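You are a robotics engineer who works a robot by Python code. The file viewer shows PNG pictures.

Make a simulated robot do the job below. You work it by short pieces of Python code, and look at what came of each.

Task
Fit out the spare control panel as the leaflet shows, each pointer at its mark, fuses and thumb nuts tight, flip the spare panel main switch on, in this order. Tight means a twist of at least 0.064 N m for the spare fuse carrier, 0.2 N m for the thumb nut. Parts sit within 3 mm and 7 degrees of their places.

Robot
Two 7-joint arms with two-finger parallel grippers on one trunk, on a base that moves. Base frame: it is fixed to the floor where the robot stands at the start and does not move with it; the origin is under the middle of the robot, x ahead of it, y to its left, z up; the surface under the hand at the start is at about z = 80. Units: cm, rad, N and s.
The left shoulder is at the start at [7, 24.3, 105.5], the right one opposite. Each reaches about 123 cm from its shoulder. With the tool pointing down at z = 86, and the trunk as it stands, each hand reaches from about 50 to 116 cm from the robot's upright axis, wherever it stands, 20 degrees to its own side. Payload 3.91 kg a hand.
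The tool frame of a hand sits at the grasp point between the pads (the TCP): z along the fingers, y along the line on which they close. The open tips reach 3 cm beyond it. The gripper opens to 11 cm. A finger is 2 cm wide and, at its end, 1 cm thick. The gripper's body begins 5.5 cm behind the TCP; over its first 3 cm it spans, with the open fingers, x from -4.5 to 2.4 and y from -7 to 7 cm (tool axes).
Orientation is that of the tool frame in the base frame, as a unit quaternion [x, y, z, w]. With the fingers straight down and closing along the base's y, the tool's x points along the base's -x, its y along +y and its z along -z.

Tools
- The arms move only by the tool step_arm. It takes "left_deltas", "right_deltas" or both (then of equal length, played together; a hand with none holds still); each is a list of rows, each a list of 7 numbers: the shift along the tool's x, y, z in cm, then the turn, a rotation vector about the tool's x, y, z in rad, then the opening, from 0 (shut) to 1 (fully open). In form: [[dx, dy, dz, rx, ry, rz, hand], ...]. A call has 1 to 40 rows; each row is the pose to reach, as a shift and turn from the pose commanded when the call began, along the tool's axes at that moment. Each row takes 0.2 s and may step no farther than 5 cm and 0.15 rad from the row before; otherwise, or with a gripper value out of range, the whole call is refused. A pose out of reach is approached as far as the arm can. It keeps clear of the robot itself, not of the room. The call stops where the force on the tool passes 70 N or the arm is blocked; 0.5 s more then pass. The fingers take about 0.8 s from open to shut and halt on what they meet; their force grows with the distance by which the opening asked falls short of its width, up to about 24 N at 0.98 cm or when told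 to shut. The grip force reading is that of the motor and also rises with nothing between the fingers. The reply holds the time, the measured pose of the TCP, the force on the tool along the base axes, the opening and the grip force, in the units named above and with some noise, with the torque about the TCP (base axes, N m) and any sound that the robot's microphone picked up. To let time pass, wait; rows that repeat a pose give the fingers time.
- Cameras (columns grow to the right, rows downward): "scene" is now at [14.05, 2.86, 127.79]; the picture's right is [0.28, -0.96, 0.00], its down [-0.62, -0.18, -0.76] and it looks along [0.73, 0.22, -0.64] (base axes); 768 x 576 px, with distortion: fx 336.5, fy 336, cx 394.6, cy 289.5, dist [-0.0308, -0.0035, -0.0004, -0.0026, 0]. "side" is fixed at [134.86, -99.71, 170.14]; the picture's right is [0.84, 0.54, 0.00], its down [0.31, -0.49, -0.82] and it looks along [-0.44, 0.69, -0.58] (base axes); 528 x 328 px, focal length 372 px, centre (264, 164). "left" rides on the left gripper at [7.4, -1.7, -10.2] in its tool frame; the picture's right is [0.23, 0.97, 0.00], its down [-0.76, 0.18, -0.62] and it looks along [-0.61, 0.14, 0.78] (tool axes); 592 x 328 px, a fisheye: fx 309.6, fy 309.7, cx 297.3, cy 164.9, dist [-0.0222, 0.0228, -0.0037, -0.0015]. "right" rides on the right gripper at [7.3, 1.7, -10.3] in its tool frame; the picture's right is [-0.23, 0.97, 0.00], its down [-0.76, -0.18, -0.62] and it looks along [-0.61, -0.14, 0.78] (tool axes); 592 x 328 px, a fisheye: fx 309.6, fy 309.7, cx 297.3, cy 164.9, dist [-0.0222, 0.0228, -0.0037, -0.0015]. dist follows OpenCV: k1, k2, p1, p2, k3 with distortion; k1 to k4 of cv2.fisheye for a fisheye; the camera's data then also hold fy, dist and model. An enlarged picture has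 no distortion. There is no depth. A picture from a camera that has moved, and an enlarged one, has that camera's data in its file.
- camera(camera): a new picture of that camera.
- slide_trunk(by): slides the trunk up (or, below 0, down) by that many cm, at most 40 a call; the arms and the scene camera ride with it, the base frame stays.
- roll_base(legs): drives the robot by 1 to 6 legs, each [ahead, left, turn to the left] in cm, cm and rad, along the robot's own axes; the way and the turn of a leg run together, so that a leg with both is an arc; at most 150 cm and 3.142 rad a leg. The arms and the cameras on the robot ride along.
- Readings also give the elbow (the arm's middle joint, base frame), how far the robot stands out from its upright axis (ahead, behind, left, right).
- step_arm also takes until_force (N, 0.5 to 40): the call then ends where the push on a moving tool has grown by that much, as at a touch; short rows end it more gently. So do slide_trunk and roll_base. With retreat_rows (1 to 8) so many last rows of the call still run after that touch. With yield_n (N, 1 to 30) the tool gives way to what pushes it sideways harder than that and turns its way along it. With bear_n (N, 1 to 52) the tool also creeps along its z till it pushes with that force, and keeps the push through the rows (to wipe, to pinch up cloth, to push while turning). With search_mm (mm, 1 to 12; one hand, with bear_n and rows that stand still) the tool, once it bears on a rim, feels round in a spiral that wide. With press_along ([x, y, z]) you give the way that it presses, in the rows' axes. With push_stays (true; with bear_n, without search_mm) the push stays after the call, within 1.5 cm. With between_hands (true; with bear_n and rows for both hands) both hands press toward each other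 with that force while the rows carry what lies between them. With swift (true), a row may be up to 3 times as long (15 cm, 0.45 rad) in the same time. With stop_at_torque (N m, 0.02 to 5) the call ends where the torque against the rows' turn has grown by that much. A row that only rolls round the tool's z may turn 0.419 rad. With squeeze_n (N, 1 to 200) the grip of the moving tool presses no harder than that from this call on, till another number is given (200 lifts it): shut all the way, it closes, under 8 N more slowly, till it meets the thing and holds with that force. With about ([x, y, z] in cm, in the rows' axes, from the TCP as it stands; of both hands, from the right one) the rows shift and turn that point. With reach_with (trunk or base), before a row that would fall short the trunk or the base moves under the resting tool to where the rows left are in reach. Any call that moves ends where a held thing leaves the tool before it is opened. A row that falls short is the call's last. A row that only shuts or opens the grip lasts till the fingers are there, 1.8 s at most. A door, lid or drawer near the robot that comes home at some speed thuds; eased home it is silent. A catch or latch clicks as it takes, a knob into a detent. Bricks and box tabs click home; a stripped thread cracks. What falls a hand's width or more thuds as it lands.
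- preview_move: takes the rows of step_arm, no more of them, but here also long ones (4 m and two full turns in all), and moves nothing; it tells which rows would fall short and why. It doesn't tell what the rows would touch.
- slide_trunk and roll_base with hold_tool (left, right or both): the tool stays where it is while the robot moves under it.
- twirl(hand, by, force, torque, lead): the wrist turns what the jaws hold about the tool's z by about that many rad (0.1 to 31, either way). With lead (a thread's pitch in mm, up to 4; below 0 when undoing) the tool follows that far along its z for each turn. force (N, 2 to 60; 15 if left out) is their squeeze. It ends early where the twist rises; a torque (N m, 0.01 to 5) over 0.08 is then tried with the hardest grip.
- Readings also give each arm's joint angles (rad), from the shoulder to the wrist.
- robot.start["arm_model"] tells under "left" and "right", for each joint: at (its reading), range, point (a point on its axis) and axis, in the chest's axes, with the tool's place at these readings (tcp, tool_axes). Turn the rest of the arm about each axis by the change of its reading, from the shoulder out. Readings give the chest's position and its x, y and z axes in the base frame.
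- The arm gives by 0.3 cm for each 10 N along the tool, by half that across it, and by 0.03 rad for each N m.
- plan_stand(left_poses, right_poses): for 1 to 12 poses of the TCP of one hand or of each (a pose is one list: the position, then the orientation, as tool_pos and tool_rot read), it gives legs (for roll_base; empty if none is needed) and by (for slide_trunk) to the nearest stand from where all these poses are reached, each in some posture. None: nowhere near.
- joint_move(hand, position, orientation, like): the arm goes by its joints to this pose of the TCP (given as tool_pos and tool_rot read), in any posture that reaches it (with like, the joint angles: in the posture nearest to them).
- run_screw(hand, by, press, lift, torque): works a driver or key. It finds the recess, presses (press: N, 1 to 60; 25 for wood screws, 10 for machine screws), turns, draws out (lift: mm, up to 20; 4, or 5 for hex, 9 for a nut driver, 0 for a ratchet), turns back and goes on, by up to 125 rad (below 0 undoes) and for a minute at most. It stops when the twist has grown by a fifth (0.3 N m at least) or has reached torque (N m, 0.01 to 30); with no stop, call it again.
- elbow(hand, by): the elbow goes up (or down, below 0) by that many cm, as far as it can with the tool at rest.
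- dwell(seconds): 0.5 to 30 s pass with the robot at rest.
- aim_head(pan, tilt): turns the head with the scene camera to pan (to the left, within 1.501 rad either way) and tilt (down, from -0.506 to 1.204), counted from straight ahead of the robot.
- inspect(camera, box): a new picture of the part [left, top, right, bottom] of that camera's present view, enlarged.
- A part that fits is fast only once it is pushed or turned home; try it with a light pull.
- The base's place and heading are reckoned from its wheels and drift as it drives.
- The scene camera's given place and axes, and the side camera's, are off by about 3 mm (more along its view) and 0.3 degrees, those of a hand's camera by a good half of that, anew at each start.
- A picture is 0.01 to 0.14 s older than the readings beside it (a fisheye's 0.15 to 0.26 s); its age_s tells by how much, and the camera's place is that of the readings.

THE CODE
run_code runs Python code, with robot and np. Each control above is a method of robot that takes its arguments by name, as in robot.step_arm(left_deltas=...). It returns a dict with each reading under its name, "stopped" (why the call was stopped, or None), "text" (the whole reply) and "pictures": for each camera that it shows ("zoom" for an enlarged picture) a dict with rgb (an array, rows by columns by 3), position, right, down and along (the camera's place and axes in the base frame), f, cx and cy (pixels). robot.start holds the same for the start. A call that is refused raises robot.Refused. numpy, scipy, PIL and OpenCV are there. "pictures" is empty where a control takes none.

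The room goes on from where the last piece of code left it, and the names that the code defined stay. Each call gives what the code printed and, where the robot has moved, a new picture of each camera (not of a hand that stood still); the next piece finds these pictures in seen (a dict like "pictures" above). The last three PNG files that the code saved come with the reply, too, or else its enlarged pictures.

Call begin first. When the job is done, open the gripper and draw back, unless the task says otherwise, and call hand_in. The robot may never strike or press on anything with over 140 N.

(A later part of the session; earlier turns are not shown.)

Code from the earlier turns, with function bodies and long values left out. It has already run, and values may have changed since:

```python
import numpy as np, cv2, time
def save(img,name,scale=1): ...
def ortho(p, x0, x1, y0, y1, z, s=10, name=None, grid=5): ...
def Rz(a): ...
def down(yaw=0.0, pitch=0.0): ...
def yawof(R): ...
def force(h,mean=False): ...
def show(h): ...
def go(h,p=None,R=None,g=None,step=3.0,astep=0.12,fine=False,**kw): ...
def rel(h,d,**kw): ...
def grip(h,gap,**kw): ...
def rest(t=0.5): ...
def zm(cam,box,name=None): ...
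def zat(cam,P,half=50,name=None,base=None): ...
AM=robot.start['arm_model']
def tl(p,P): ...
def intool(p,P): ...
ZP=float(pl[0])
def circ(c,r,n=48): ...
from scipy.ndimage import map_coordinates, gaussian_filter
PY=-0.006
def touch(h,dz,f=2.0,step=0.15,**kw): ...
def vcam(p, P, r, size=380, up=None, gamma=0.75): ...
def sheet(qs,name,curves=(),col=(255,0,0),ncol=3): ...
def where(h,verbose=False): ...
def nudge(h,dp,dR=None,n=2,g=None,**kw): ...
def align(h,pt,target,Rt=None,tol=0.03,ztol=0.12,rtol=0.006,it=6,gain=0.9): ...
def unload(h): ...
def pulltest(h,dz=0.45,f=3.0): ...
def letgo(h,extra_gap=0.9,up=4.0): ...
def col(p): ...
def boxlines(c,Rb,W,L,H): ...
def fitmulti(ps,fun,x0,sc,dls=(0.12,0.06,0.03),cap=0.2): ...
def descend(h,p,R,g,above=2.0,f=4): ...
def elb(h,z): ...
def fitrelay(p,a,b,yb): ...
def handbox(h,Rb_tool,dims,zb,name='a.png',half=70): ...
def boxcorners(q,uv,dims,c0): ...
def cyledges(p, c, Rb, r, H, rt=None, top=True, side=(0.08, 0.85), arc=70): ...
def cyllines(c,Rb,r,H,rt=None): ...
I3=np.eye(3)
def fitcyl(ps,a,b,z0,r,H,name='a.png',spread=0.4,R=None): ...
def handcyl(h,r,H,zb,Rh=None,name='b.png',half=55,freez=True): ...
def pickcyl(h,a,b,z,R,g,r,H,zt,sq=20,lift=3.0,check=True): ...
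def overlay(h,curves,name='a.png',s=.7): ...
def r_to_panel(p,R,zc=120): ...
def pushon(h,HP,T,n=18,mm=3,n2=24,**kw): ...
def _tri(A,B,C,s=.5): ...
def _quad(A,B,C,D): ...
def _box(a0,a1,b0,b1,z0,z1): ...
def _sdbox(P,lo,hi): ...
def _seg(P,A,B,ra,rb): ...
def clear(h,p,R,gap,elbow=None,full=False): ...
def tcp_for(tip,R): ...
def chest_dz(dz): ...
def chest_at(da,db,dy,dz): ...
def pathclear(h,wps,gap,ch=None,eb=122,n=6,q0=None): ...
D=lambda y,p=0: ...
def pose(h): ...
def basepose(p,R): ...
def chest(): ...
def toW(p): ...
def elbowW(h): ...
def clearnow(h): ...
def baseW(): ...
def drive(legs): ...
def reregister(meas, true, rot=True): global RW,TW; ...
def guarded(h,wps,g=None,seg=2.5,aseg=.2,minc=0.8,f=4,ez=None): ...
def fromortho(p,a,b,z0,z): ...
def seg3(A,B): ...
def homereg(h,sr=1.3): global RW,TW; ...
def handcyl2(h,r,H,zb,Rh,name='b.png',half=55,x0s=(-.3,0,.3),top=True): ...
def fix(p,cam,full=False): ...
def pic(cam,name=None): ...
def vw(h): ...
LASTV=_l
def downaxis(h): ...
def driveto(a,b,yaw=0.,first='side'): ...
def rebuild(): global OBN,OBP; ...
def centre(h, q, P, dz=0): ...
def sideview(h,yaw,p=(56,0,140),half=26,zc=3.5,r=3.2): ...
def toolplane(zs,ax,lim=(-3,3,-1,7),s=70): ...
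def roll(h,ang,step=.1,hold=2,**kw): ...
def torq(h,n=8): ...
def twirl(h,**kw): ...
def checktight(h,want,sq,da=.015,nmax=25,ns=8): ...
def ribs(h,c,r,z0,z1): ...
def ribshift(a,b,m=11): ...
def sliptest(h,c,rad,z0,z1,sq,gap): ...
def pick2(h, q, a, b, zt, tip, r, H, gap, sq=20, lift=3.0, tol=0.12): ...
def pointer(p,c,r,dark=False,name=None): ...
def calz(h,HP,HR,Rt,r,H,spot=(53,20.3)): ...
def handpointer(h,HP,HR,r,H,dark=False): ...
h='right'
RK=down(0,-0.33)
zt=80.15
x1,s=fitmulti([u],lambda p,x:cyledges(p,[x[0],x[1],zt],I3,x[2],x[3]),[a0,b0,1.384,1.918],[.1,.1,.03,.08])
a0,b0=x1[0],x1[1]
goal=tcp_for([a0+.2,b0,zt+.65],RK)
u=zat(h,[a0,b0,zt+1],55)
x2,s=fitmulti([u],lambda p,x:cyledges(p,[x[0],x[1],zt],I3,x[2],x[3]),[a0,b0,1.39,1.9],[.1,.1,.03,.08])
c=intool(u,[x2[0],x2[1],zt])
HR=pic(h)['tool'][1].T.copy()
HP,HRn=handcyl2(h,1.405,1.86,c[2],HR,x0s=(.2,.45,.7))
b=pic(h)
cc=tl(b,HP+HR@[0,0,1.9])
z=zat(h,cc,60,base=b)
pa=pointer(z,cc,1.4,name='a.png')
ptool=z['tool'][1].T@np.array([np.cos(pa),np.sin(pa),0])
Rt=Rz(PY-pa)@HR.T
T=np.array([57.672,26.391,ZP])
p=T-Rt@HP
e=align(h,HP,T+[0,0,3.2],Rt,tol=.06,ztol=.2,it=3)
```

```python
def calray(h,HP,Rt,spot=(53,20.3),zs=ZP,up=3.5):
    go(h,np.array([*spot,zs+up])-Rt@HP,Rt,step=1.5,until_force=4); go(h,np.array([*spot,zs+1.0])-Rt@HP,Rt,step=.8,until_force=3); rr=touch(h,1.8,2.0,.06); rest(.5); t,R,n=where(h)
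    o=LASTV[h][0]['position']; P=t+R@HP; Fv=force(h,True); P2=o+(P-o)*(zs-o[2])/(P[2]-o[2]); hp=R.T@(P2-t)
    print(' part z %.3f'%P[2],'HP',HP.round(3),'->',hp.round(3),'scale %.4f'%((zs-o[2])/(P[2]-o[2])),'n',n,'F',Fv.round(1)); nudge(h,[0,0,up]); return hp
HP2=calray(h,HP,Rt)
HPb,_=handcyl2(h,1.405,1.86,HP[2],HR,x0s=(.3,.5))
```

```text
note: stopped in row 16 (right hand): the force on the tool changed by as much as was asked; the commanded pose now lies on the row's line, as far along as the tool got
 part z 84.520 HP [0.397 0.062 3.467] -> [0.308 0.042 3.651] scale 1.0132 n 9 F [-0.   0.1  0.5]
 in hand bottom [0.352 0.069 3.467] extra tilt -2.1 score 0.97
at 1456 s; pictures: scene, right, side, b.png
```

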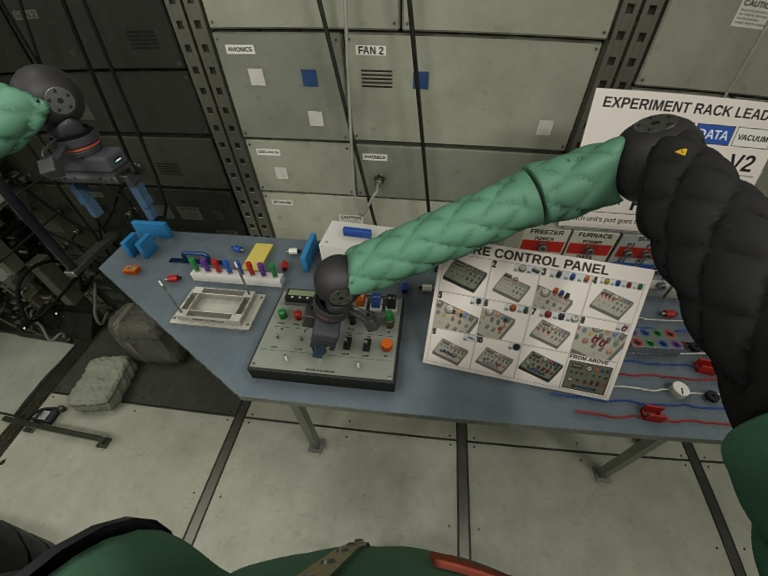

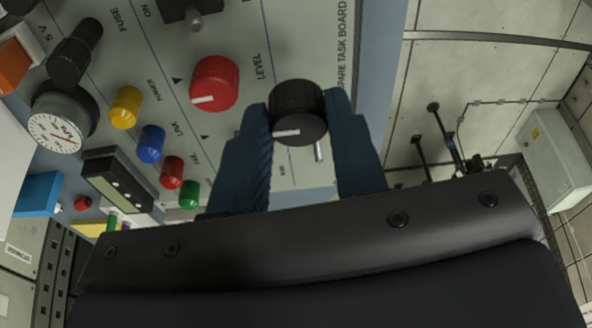

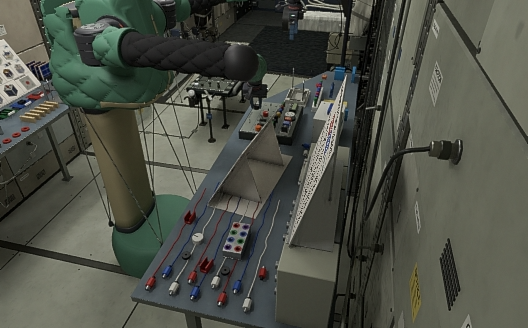

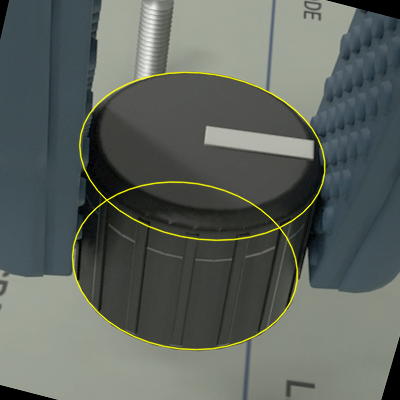

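```python
HP=np.array([0.29,0.048,3.61])
go(h,T+[0,0,3.4]-Rt@HP,Rt,step=1.5,until_force=4); elb(h,132)
e=align(h,HP,T+[0,0,1.65],Rt,tol=.04,it=5)
ok=pushon(h,HP,T,18,3,24,press_along=downaxis(h)); print(ok); show(h)
b=pic(h); z=zat(h,T+[0,0,1],75,base=b); sheet([vcam(z,T+[0,0,1],3,460,gamma=.6)],'a.png',[circ(T,1.4)],col=(255,255,0))
```

```text
align n 8 err [-0.131  0.016 -1.607] rot [0.12 0.   0.03]
 align n 7 err [-0.037 -0.039 -0.046] rot [0.24 0.08 0.07]
 align n 7 err [ 0.023 -0.004  0.02 ] rot [-0.22 -0.03  0.05]
  bear: the right tool went since the first touch: [0.03, 0.03, -0.13] | heard: snap | stopped in row 8 (right hand): it sank and bears again, or is held from two sides; the commanded pose is now the measured one
 part [57.699 26.51  84.262] off [ 0.027  0.119 -0.112] n 5 F [ 0.5  1.8 -0.5] T [ 0.04 -0.04  0.  ] gap 2.69
True
right p [57.91 25.64 88.02] yaw 96.6 zax [-0.044  0.339 -0.94 ] F [-0.5  1.1 -0.9] T [ 0.04 -0.04  0.  ] gap 2.69 gf 18.6 elb [ 62. -26. 128.] q [ 1.59  0.07 -2.04  1.78  1.47 -0.76  0.05] stop None
at 1468 s; pictures: scene, right, side, a.png
```

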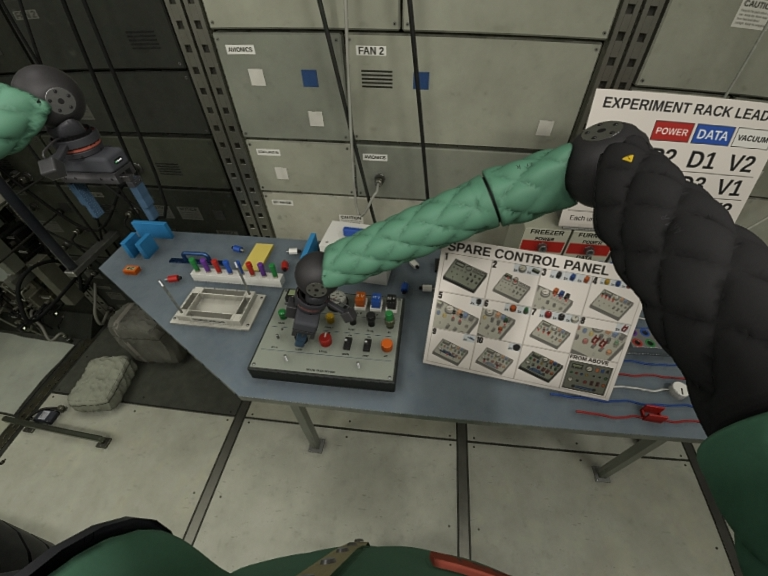

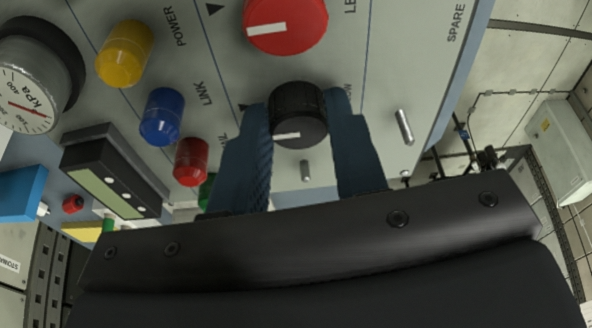

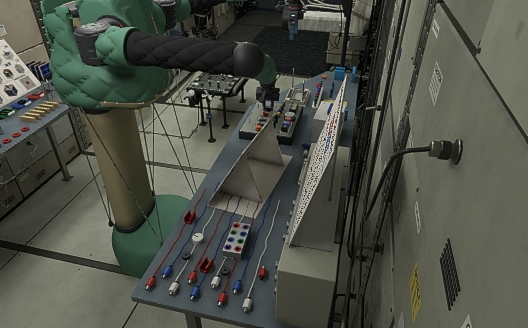

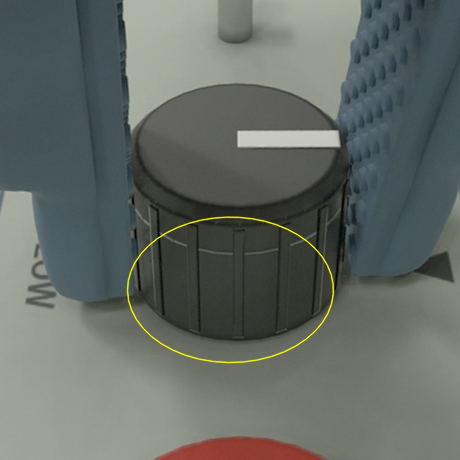

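```python
print(pulltest(h)); unload(h); letgo(h,1.0,4.0); rest(.6)
t,R,n=where(h); v=LASTV[h][0]
xx=fitcyl([v],T[0],T[1],ZP,1.4,1.88,name='a.png',spread=.15)
print(np.degrees(pointer(v,[xx[0],xx[1],ZP+1.9],1.4)))
xm=fitcyl([v],57.71,32.17,ZP,.3,1.3,name='b.png',spread=.1,R=1.5)
```

```text
pull: F0 [ 0.5  0.8 -0.4] stopped dz 0.00 F [-0.4  0.8 -0.6]
True
 cyl [57.711 26.446  1.403  1.914] score 0.99
 pointer: axis -0.3 centroid 16.7 deg, at r 0.65
-0.3206496976251563
 cyl [57.771 32.162  0.287  1.261] score 0.76
at 1474 s; pictures: scene, right, side, a.png, b.png
```

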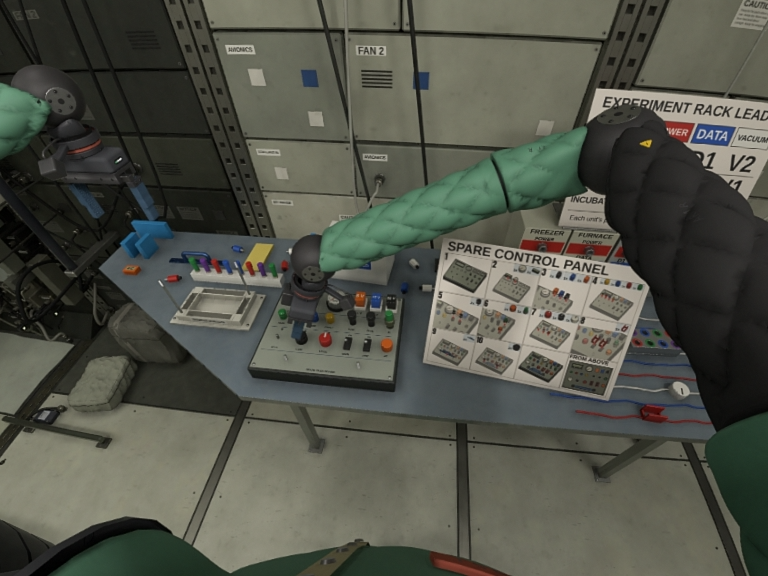

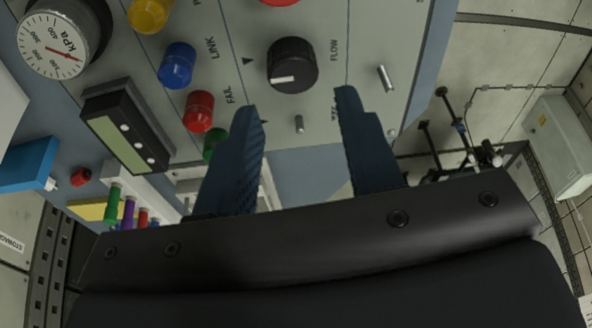

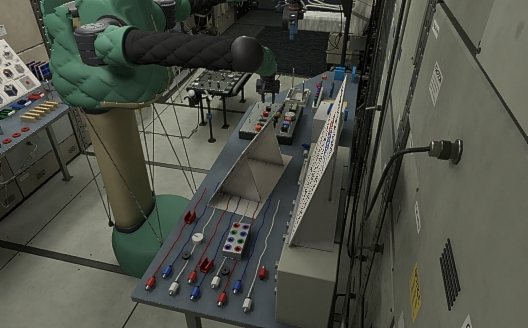

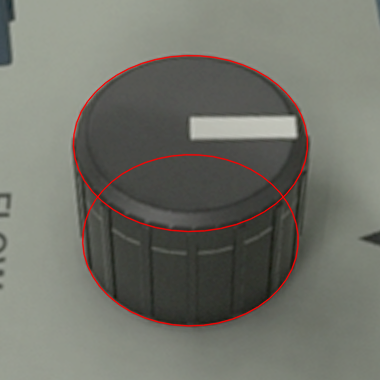

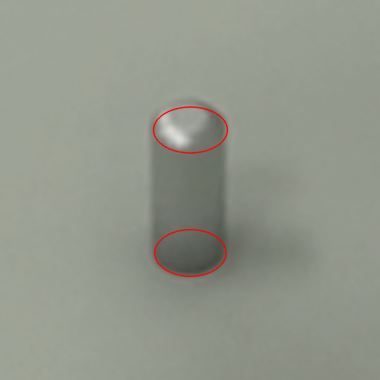

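```python
def r_to_parts(p,R,zc=120):
    q,Q=pose('right'); go('right',[q[0],q[1],104],Q); elb('right',136); go('right',[59,-12,zc],down(yawof(Q)/2 if abs(yawof(Q))<2.4 else 1.5)); go('right',[min(p[0],60),p[1],zc],down(0)); go('right',p,R); 
r_to_parts([52.5,-61,93],D(0)); elb(h,125); rest(.6); show(h)
b=pic(h); ps=[zm(h,[170,0,430,180]),zm(h,[20,0,280,180]),zm(h,[330,0,590,180])]
ortho(b,44,76,-80,-44,80.3,22,'a.png',2)
```

```text
right p [ 52.55 -60.86  92.94] yaw 0.5 zax [-0.002 -0.002 -1.   ] F [0.4 0.1 0.2] T [ 0.    0.   -0.01] gap 3.68 gf 0.2 elb [  9. -79. 127.] q [ 1.89  1.62 -2.22  2.07  1.39 -1.28  0.47] stop None
at 1488 s; pictures: scene, right, side, a.png
```

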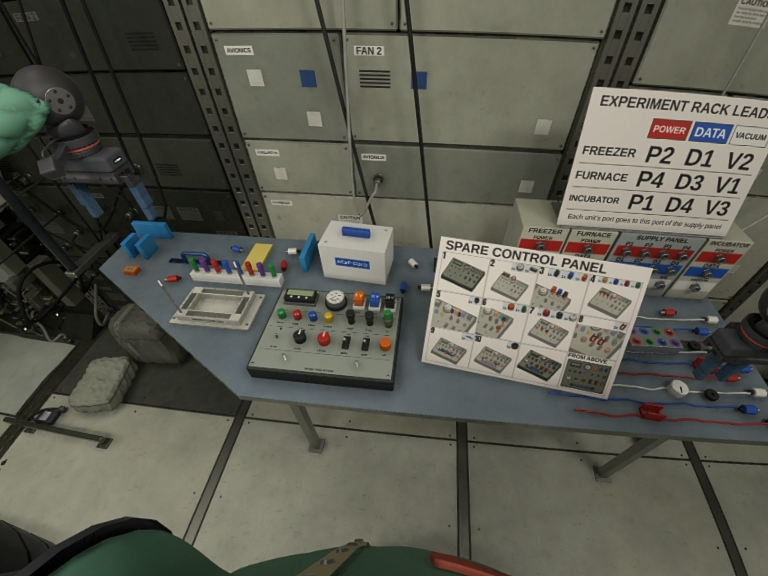

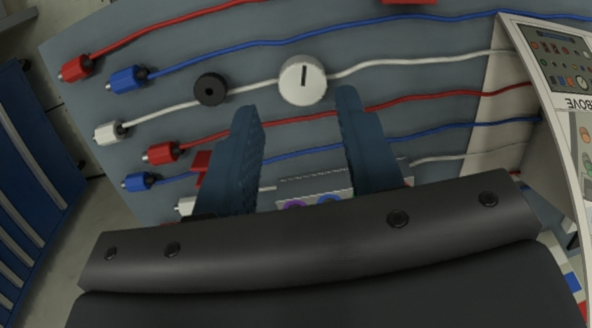

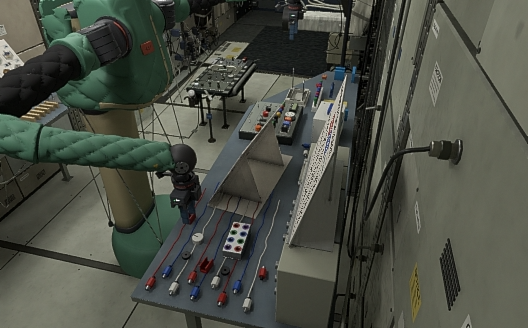

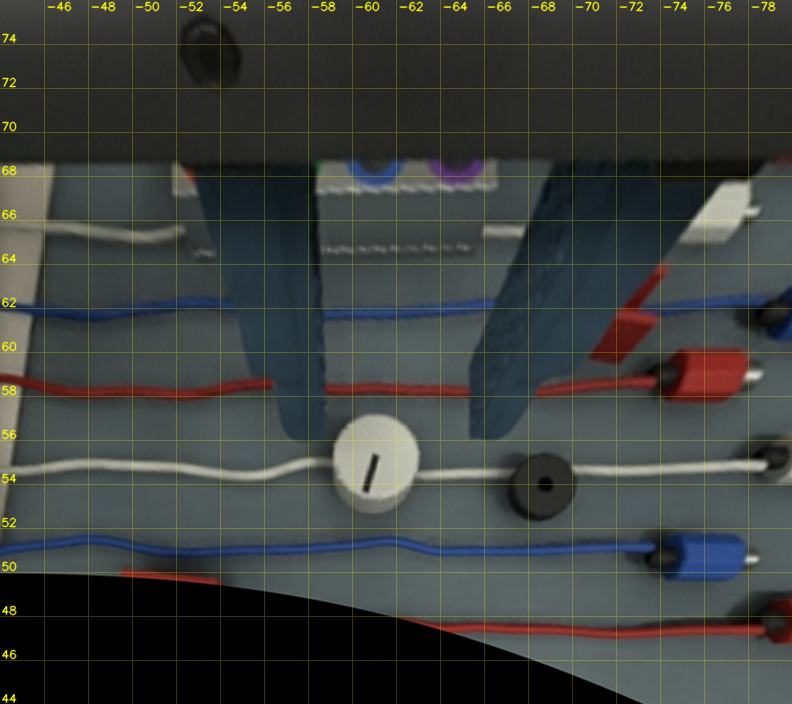

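```python
print(np.array(AM['right']['range']).round(2).tolist())
u0=zat(h,[54.5,-60.9,81],50,base=b)
grip(h,5.0); RW_=D(-80); print(clear(h,[54.5,-60.9,83.8],RW_,5,elbowW(h)))
ok=guarded(h,[([54.5,-60.9,89],RW_)],seg=3,aseg=.5); rest(.6); show(h)
b=pic(h); u=zat(h,[54.5,-60.9,81],65,base=b)
xw=fitcyl([u],54.5,-60.9,80.2,1.85,2.0,name='a.png'); pw=pointer(u,[xw[0],xw[1],80.2+xw[3]],xw[2],True,'b.png')
xw0=fitcyl([u0],54.5,-60.9,80.2,1.85,2.0,name='c.png')
```

```text
[[-1.15, 2.97], [-0.4, 2.57], [-2.57, 2.57], [0.03, 2.51], [-2.86, 2.86], [-2.01, 2.01], [-3.0, 3.0]]
[(5.7, 'camera', 'leaflet'), (5.8, 'fingers', 'block'), (6.6, 'body', 'block')]
 at [ 54.5 -61.   89.1] elbow [ 11. -79. 127.] [(6.7, 'fingers', 'block'), (7.2, 'camera', 'leaflet'), (11.4, 'body', 'block')]
right p [ 54.52 -60.94  89.11] yaw -80.1 zax [ 0.007 -0.002 -1.   ] F [-0.3  0.5 -0.3] T [ 0.02 -0.02  0.  ] gap 5.01 gf 0.0 elb [ 12. -79. 127.] q [ 1.74  1.55 -2.16  2.01  1.38 -1.17  1.9 ] stop None
 cyl [ 54.578 -61.01    1.793   1.853] score 0.95
 pointer: axis 163.2 centroid 168.5 deg, at r 0.80
 cyl [ 54.557 -60.922   1.804   1.819] score 0.97
at 1497 s; pictures: scene, right, side, a.png, b.png, c.png
```

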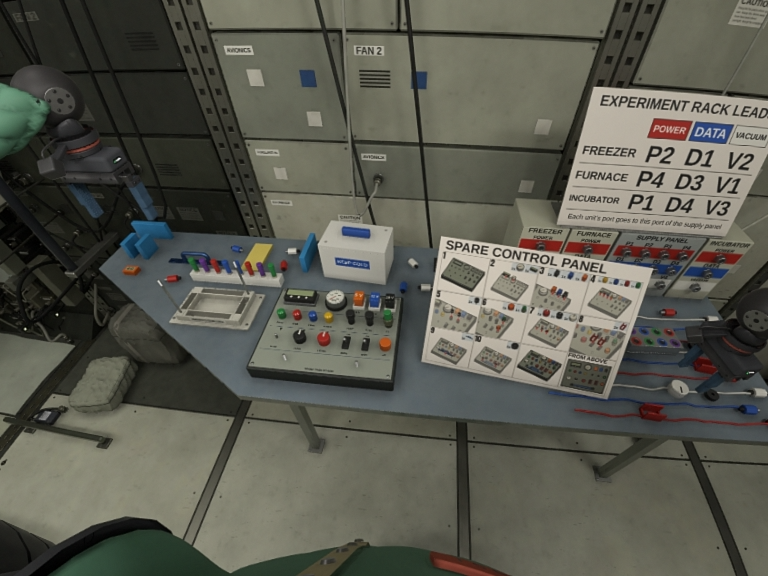

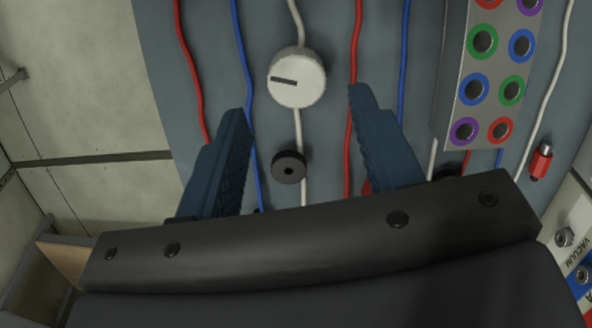

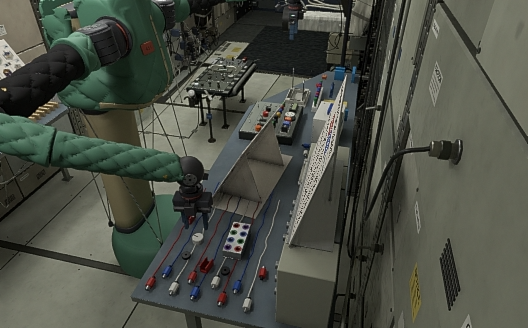

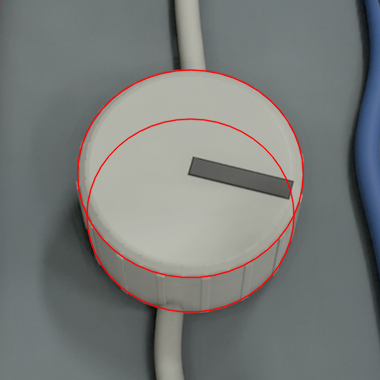

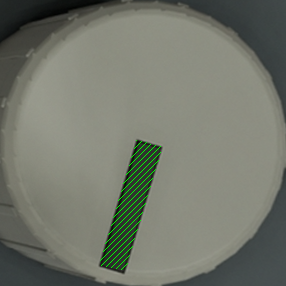

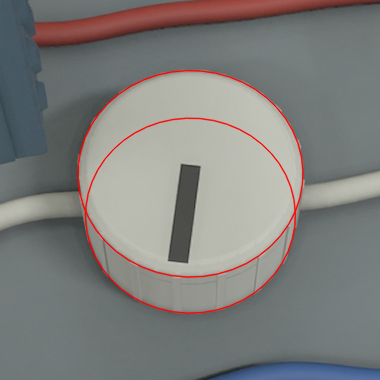

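```python
res=pick2(h,u,xw[0],xw[1],80.15,0.6,1.8,1.87,4.9)
HP,HR=res
b=pic(h); cc=tl(b,HP+HR@[0,0,1.9]); z=zat(h,cc,65,base=b); pa=pointer(z,cc,1.8,True,name='a.png'); Mz=z['tool'][1]@HR; pa0=pa-np.arctan2(Mz[1,0],Mz[0,0]); print(np.degrees(pa0))
```

```text
before grip [-0.1  -0.04  3.65] [1.8  1.85] 0.95
right p [ 54.58 -60.94  83.79] yaw -80.3 zax [ 0.001 -0.002 -1.   ] F [ 0.1 -0.4  0.3] T [-0.02  0.01 -0.01] gap 3.47 gf 18.6 elb [ 15. -79. 127.] q [ 1.65  1.49 -2.18  1.96  1.35 -1.07  1.92] stop None
 in hand bottom [-0.098  0.056  3.648] extra tilt -0.0 score 0.78
 pointer: axis -171.1 centroid -179.5 deg, at r 1.00
-171.2002258969618
at 1508 s; pictures: scene, right, side, b.png, a.png
```

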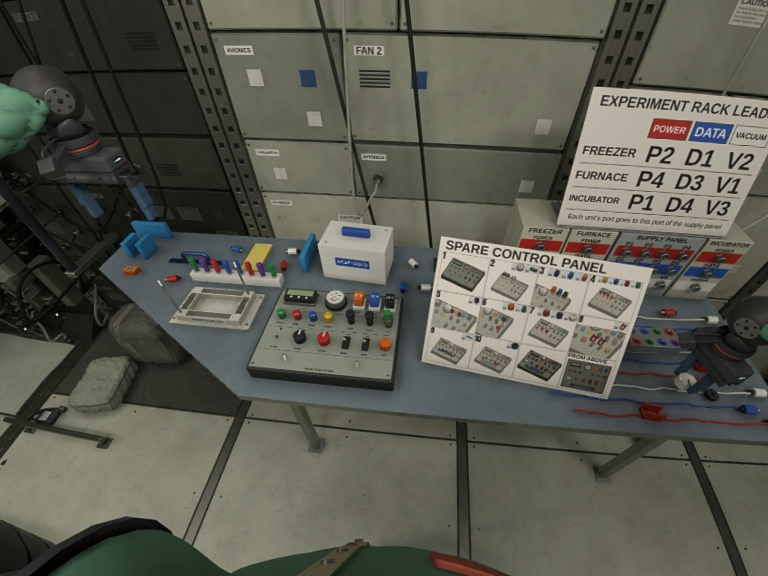

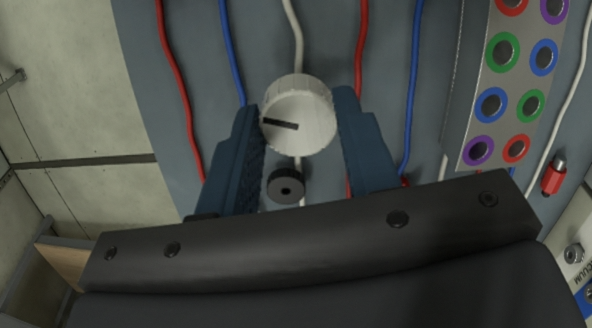

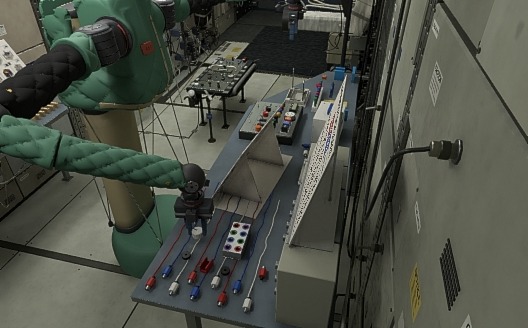

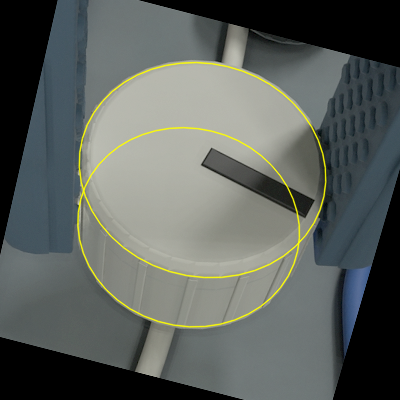

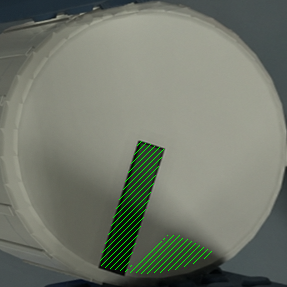

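```python
def pointer2(p,c,r,dark=False,name=None,guess=None):
    s=100; im=ortho(p,c[0]-r,c[0]+r,c[1]-r,c[1]+r,c[2],s,None,0); g=gaussian_filter(np.log(im.astype(float).mean(2)+12),1.2); gy,gx=np.gradient(g)
    n,m=g.shape; Y,X=np.mgrid[:n,:m]; da=r-(Y+.5)/s; db=r-(X+.5)/s; mag=np.hypot(gx,gy); ins=(np.hypot(da,db)<r*.72)&(np.hypot(da,db)>r*.2); M=ins&(mag>.35*np.percentile(mag[ins],99.5))
    th=np.arctan2(-gx[M],-gy[M]); w=mag[M]**2; a=np.angle((w*np.exp(2j*th)).sum())/2+np.pi/2
    if np.cos(a)*da[M].mean()+np.sin(a)*db[M].mean()<0: a+=np.pi
    if name: im=im.copy(); im[M]=(0,255,0); save(im,name)
    return (a+np.pi)%(2*np.pi)-np.pi
pa=pointer2(z,cc,1.8,name='a.png'); pa0=pa-np.arctan2(Mz[1,0],Mz[0,0]); print(np.degrees(pa0), np.degrees(pointer2(u,[xw[0],xw[1],82.05],1.8)))
Rt=Rz(PY-pa0)@HR.T; T=np.array([57.73,32.17,ZP]); print(np.degrees(yawof(Rt)),Rt[:,2].round(3))
```

```text
161.6990438932265 162.46229646923948
117.58569484093063 [-0.002  0.001 -1.   ]
at 1508 s; pictures: a.png
```

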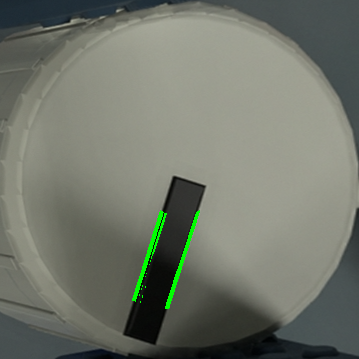

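```python
Rt=Rz(PY-np.radians(162.3))@HR.T
p=T-Rt@HP; rel(h,[0,-1,8]); r_to_panel(p,Rt); show(h)
go(h,p+[0,0,6],Rt,step=2,until_force=5)
HP2=calray(h,HP,Rt,spot=(52.3,20.3),up=4.0)
go(h,T+[0,0,4.0]-Rt@HP2,Rt,step=1.5,until_force=4); elb(h,132)
HPb,_=handcyl2(h,1.8,1.87,HP2[2],HR,half=70,x0s=(-.2,0))
e=align(h,HPb,T+[0,0,3.2],Rt,tol=.06,ztol=.2,it=3)
overlay(h,[(circ([T[0],T[1],85.67],.3),(255,0,0)),(circ(LASTV[h][0]['tool'][0]+LASTV[h][0]['tool'][1]@HPb,1.8),(255,255,0))])
```

```text
right p [ 57.97  32.14 103.84] yaw 116.8 zax [-0.003 -0.    -1.   ] F [-0.1 -0.4  0.2] T [-0.05 -0.03 -0.03] gap 3.45 gf 17.8 elb [ 61. -17. 135.] q [ 1.7  -0.09 -1.8   1.64  1.68 -1.31 -0.33] stop None
  note: stopped in row 12 (right hand): the force on the tool changed by as much as was asked; the commanded pose now lies on the row's line, as far along as the tool got
 part z 84.520 HP [-0.098  0.056  3.648] -> [-0.173  0.041  3.793] scale 1.0103 n 8 F [-0.3  0.4  0.2]
 in hand bottom [-0.095  0.043  3.793] extra tilt 0.6 score 0.81
 align n 5 err [ 0.097  0.239 -0.498] rot [-0.02 -0.13  0.18]
 align n 5 err [-0.061  0.005  0.02 ] rot [-0.04 -0.17  0.16]
 align n 5 err [-0.058 -0.005  0.023] rot [-0.04 -0.18  0.16]
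at 1548 s; pictures: scene, right, side, b.png, a.png
```

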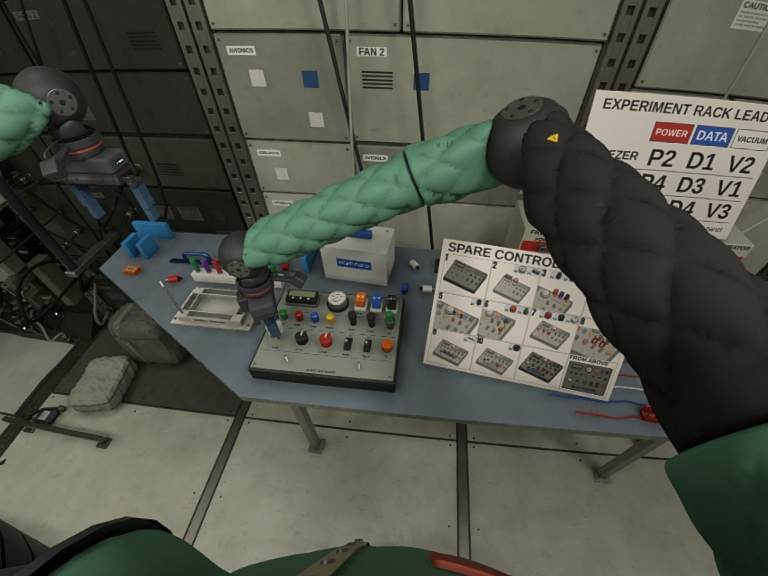

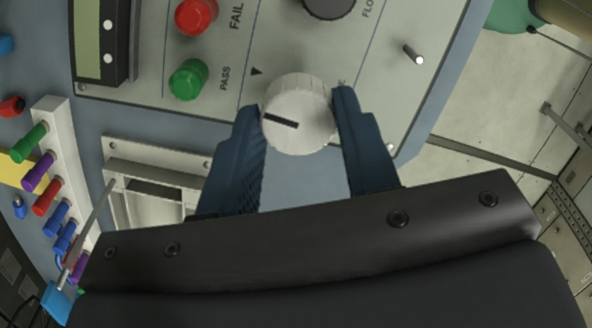

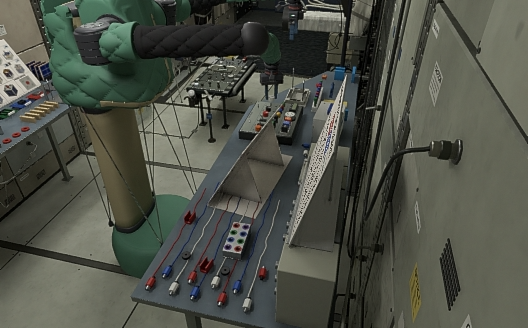

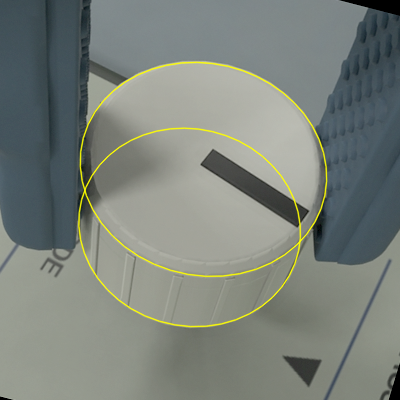

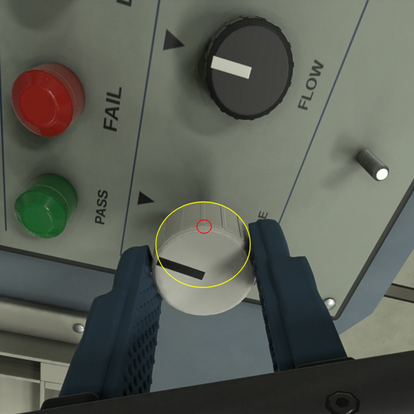

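```python
HP=HPb
def ptrnow(h,HP,HR,r,H):
    t,R,n=where(h); v=LASTV[h][0]; cc=t+R@(HP+HR@[0,0,H]); a=pointer2(v,cc,r,name='c.png'); print(' pointer in W %.1f'%np.degrees(a)); return a,R
a,R=ptrnow(h,HP,HR,1.8,1.9)
Rt=Rz(PY-a)@R; Rt=down(yawof(Rt)); print(np.degrees(yawof(Rt)))
e=align(h,HP,T+[0,0,1.65],Rt,tol=.04,it=6); a,R=ptrnow(h,HP,HR,1.8,1.9); show(h)
```

```text
pointer in W -7.5
123.9643285121521
 align n 5 err [-0.06  -0.005 -1.527] rot [-0.08 -0.3   7.15]
 align n 5 err [0.032 0.042 0.045] rot [-0.    0.05  1.69]
 align n 5 err [ 0.017 -0.01  -0.025] rot [ 0.16 -0.13  0.23]
 pointer in W -0.4
right p [57.77 32.16 90.03] yaw 123.8 zax [-0.004 -0.002 -1.   ] F [-1.   0.5  0.5] T [-0.02  0.03 -0.01] gap 3.45 gf 17.0 elb [ 60. -13. 131.] q [ 1.64 -0.17 -2.02  1.58  1.63 -1.11 -0.44] stop None
at 1551 s; pictures: scene, right, side, c.png
```

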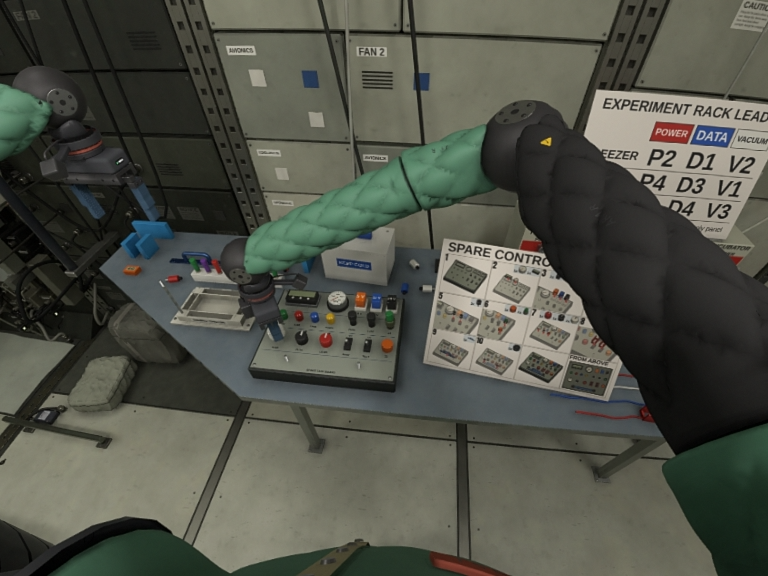

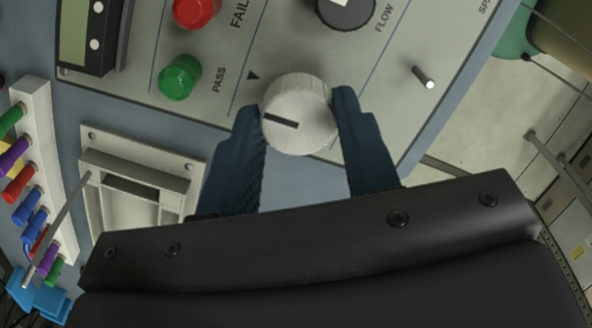

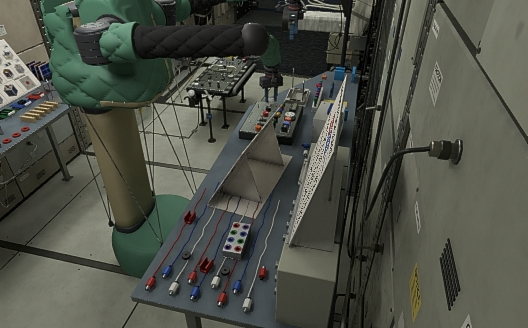

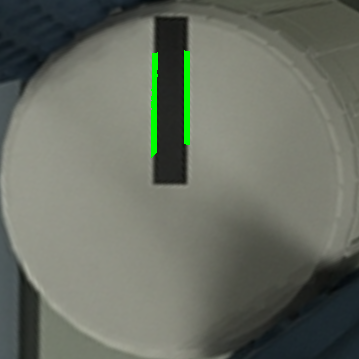

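```python
ok=pushon(h,HP,T,18,3,24); print(ok); show(h); a,R=ptrnow(h,HP,HR,1.8,1.9)
```

```text
bear: the right tool went since the first touch: [-0.01, 0.03, 0.0] | heard: snap | stopped in row 8 (right hand): it sank and bears again, or is held from two sides; the commanded pose is now the measured one
 part [57.745 32.211 84.337] off [ 0.015  0.041 -0.037] n 4 F [-0.5  0.4 -1. ] T [ 0.01 -0.03 -0.02] gap 3.45
True
right p [57.78 32.33 88.35] yaw 123.8 zax [-0.003 -0.    -1.   ] F [-0.5  0.7 -1.9] T [ 0.01 -0.03 -0.02] gap 3.45 gf 17.3 elb [ 61. -13. 130.] q [ 1.61 -0.17 -2.03  1.56  1.61 -1.1  -0.45] stop None
 pointer in W -0.4
at 1554 s; pictures: scene, right, side, c.png
```

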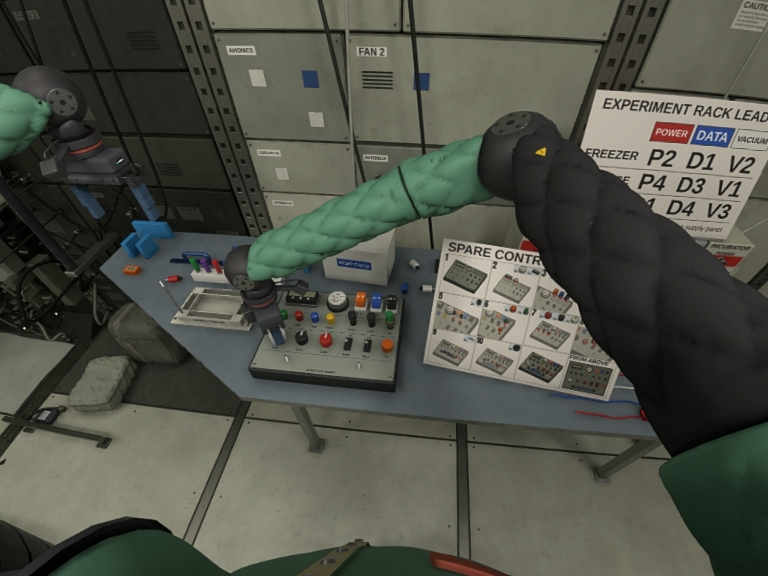

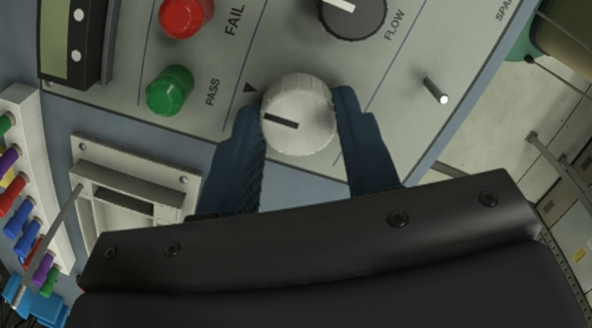

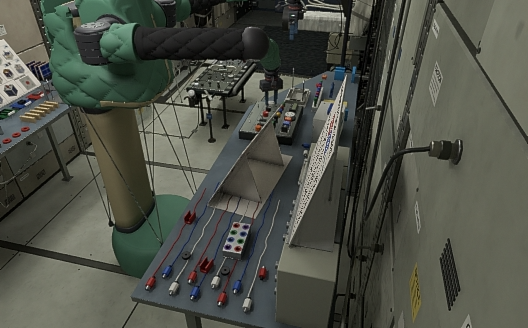

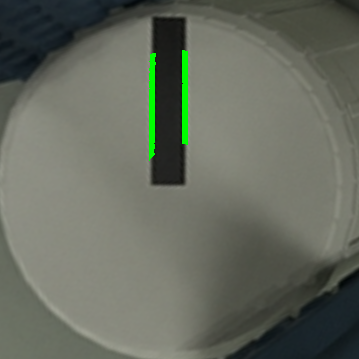

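```python
print(pulltest(h)); unload(h); letgo(h,1.0,5.0); rest(.6)
t,R,n=where(h); v=LASTV[h][0]
xx=fitcyl([v],T[0],T[1],ZP,1.8,1.88,name='a.png',spread=.15); print(np.degrees(pointer2(v,[xx[0],xx[1],ZP+1.9],1.8)))
go(h,[57,24,96],D(90)); elb(h,135)
go(h,[57.6,15,94],D(90),step=2); rest(.6); t,R,n=where(h); V1=LASTV[h]
go(h,[56.5,13.2,94],D(0),step=2); elb(h,135); rest(.6); t,R,n=where(h); V2=LASTV[h]
sheet([vcam(V1[0],[57.6,13.2,85.3],5.2,520,gamma=.55),vcam(V2[0],[57.6,13.2,85.3],5.2,520,gamma=.55)],'b.png')
r_to_parts([46,-57,96],D(0)); elb(h,125)
b=pic('scene'); zm('scene',[572,290,640,358],'c.png')
```

```text
pull: F0 [-0.2  0.7 -1.6] stopped dz 0.00 F [-2.  -0.  -0.3]
True
 cyl [57.72  32.247  1.832  1.756] score 0.81
-0.35995540137106813
at 1580 s; pictures: scene, right, side, a.png, b.png, c.png
```

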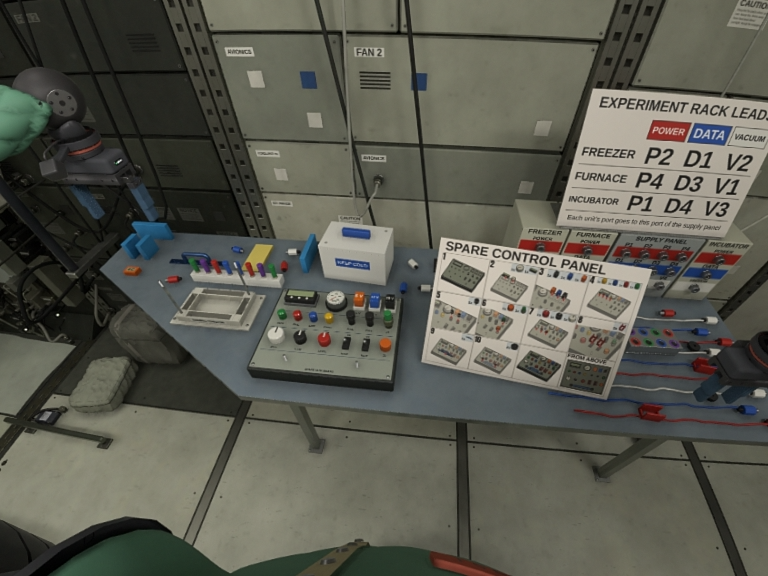

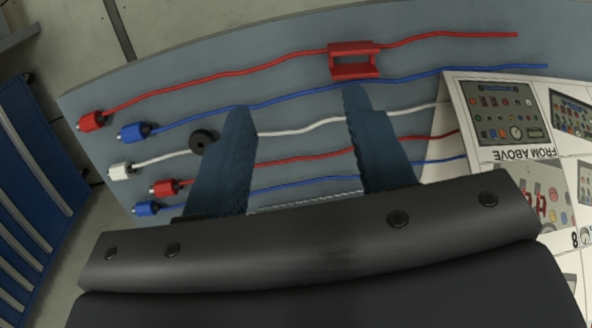

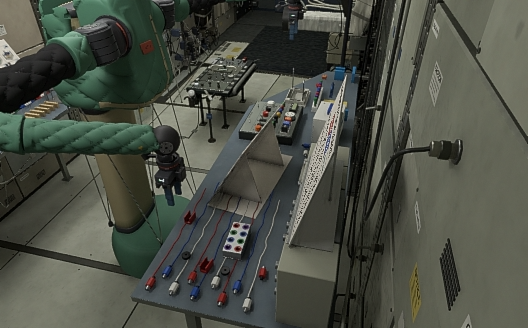

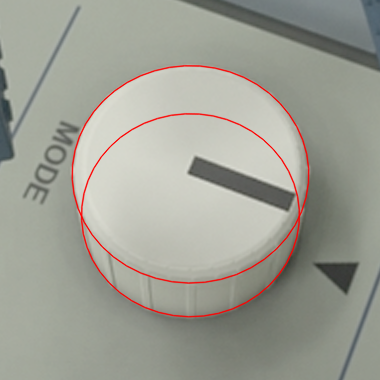

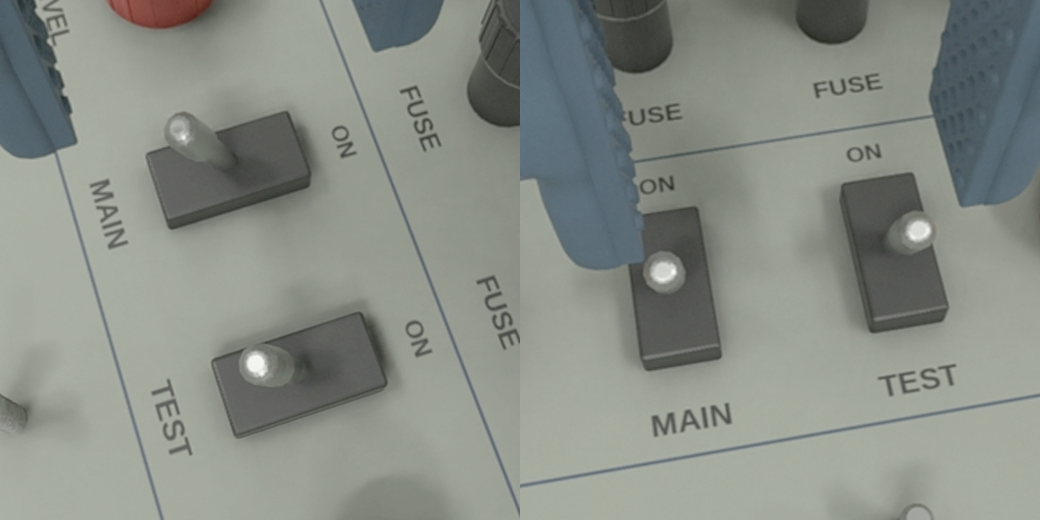

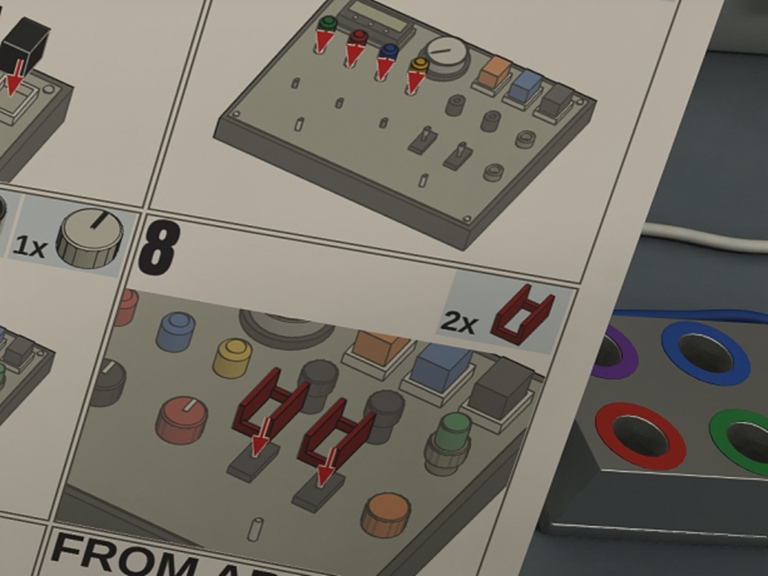

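```python
grip(h,6.5)
G=[]
ok=guarded(h,[([47.5,-51.5,90],D(0))],seg=4,aseg=.5); rest(.6); b=pic(h); G.append(zat(h,[48,-51.3,81.3],70,base=b))
ok=guarded(h,[([48,-52,90],D(85))],seg=4,aseg=.5); rest(.6); b=pic(h); G.append(zat(h,[48,-51.3,81.3],70,base=b)); show(h)
sheet([vcam(g,[48,-51.3,81.3],3.6,560,gamma=.6) for g in G],'a.png')
```

```text
at [ 47.5 -51.5  89.9] elbow [ 10. -79. 127.] [(6.1, 'fingers', 'leaflet'), (7.9, 'sidebox', 'leaflet'), (8.4, 'body', 'leaflet')]
 at [ 48.  -51.9  90. ] elbow [ 10. -80. 128.] [(6.5, 'fingers', 'leaflet'), (6.7, 'body', 'leaflet'), (7.7, 'sidebox', 'leaflet')]
right p [ 48.03 -51.92  89.99] yaw 84.9 zax [ 0.  0. -1.] F [-0.1 -0.1  0.2] T [-0.03 -0.03  0.04] gap 6.53 gf 0.0 elb [ 11. -79. 128.] q [ 1.53  1.57 -2.    2.24  1.27 -1.21 -0.76] stop None
at 1594 s; pictures: scene, right, side, a.png
```

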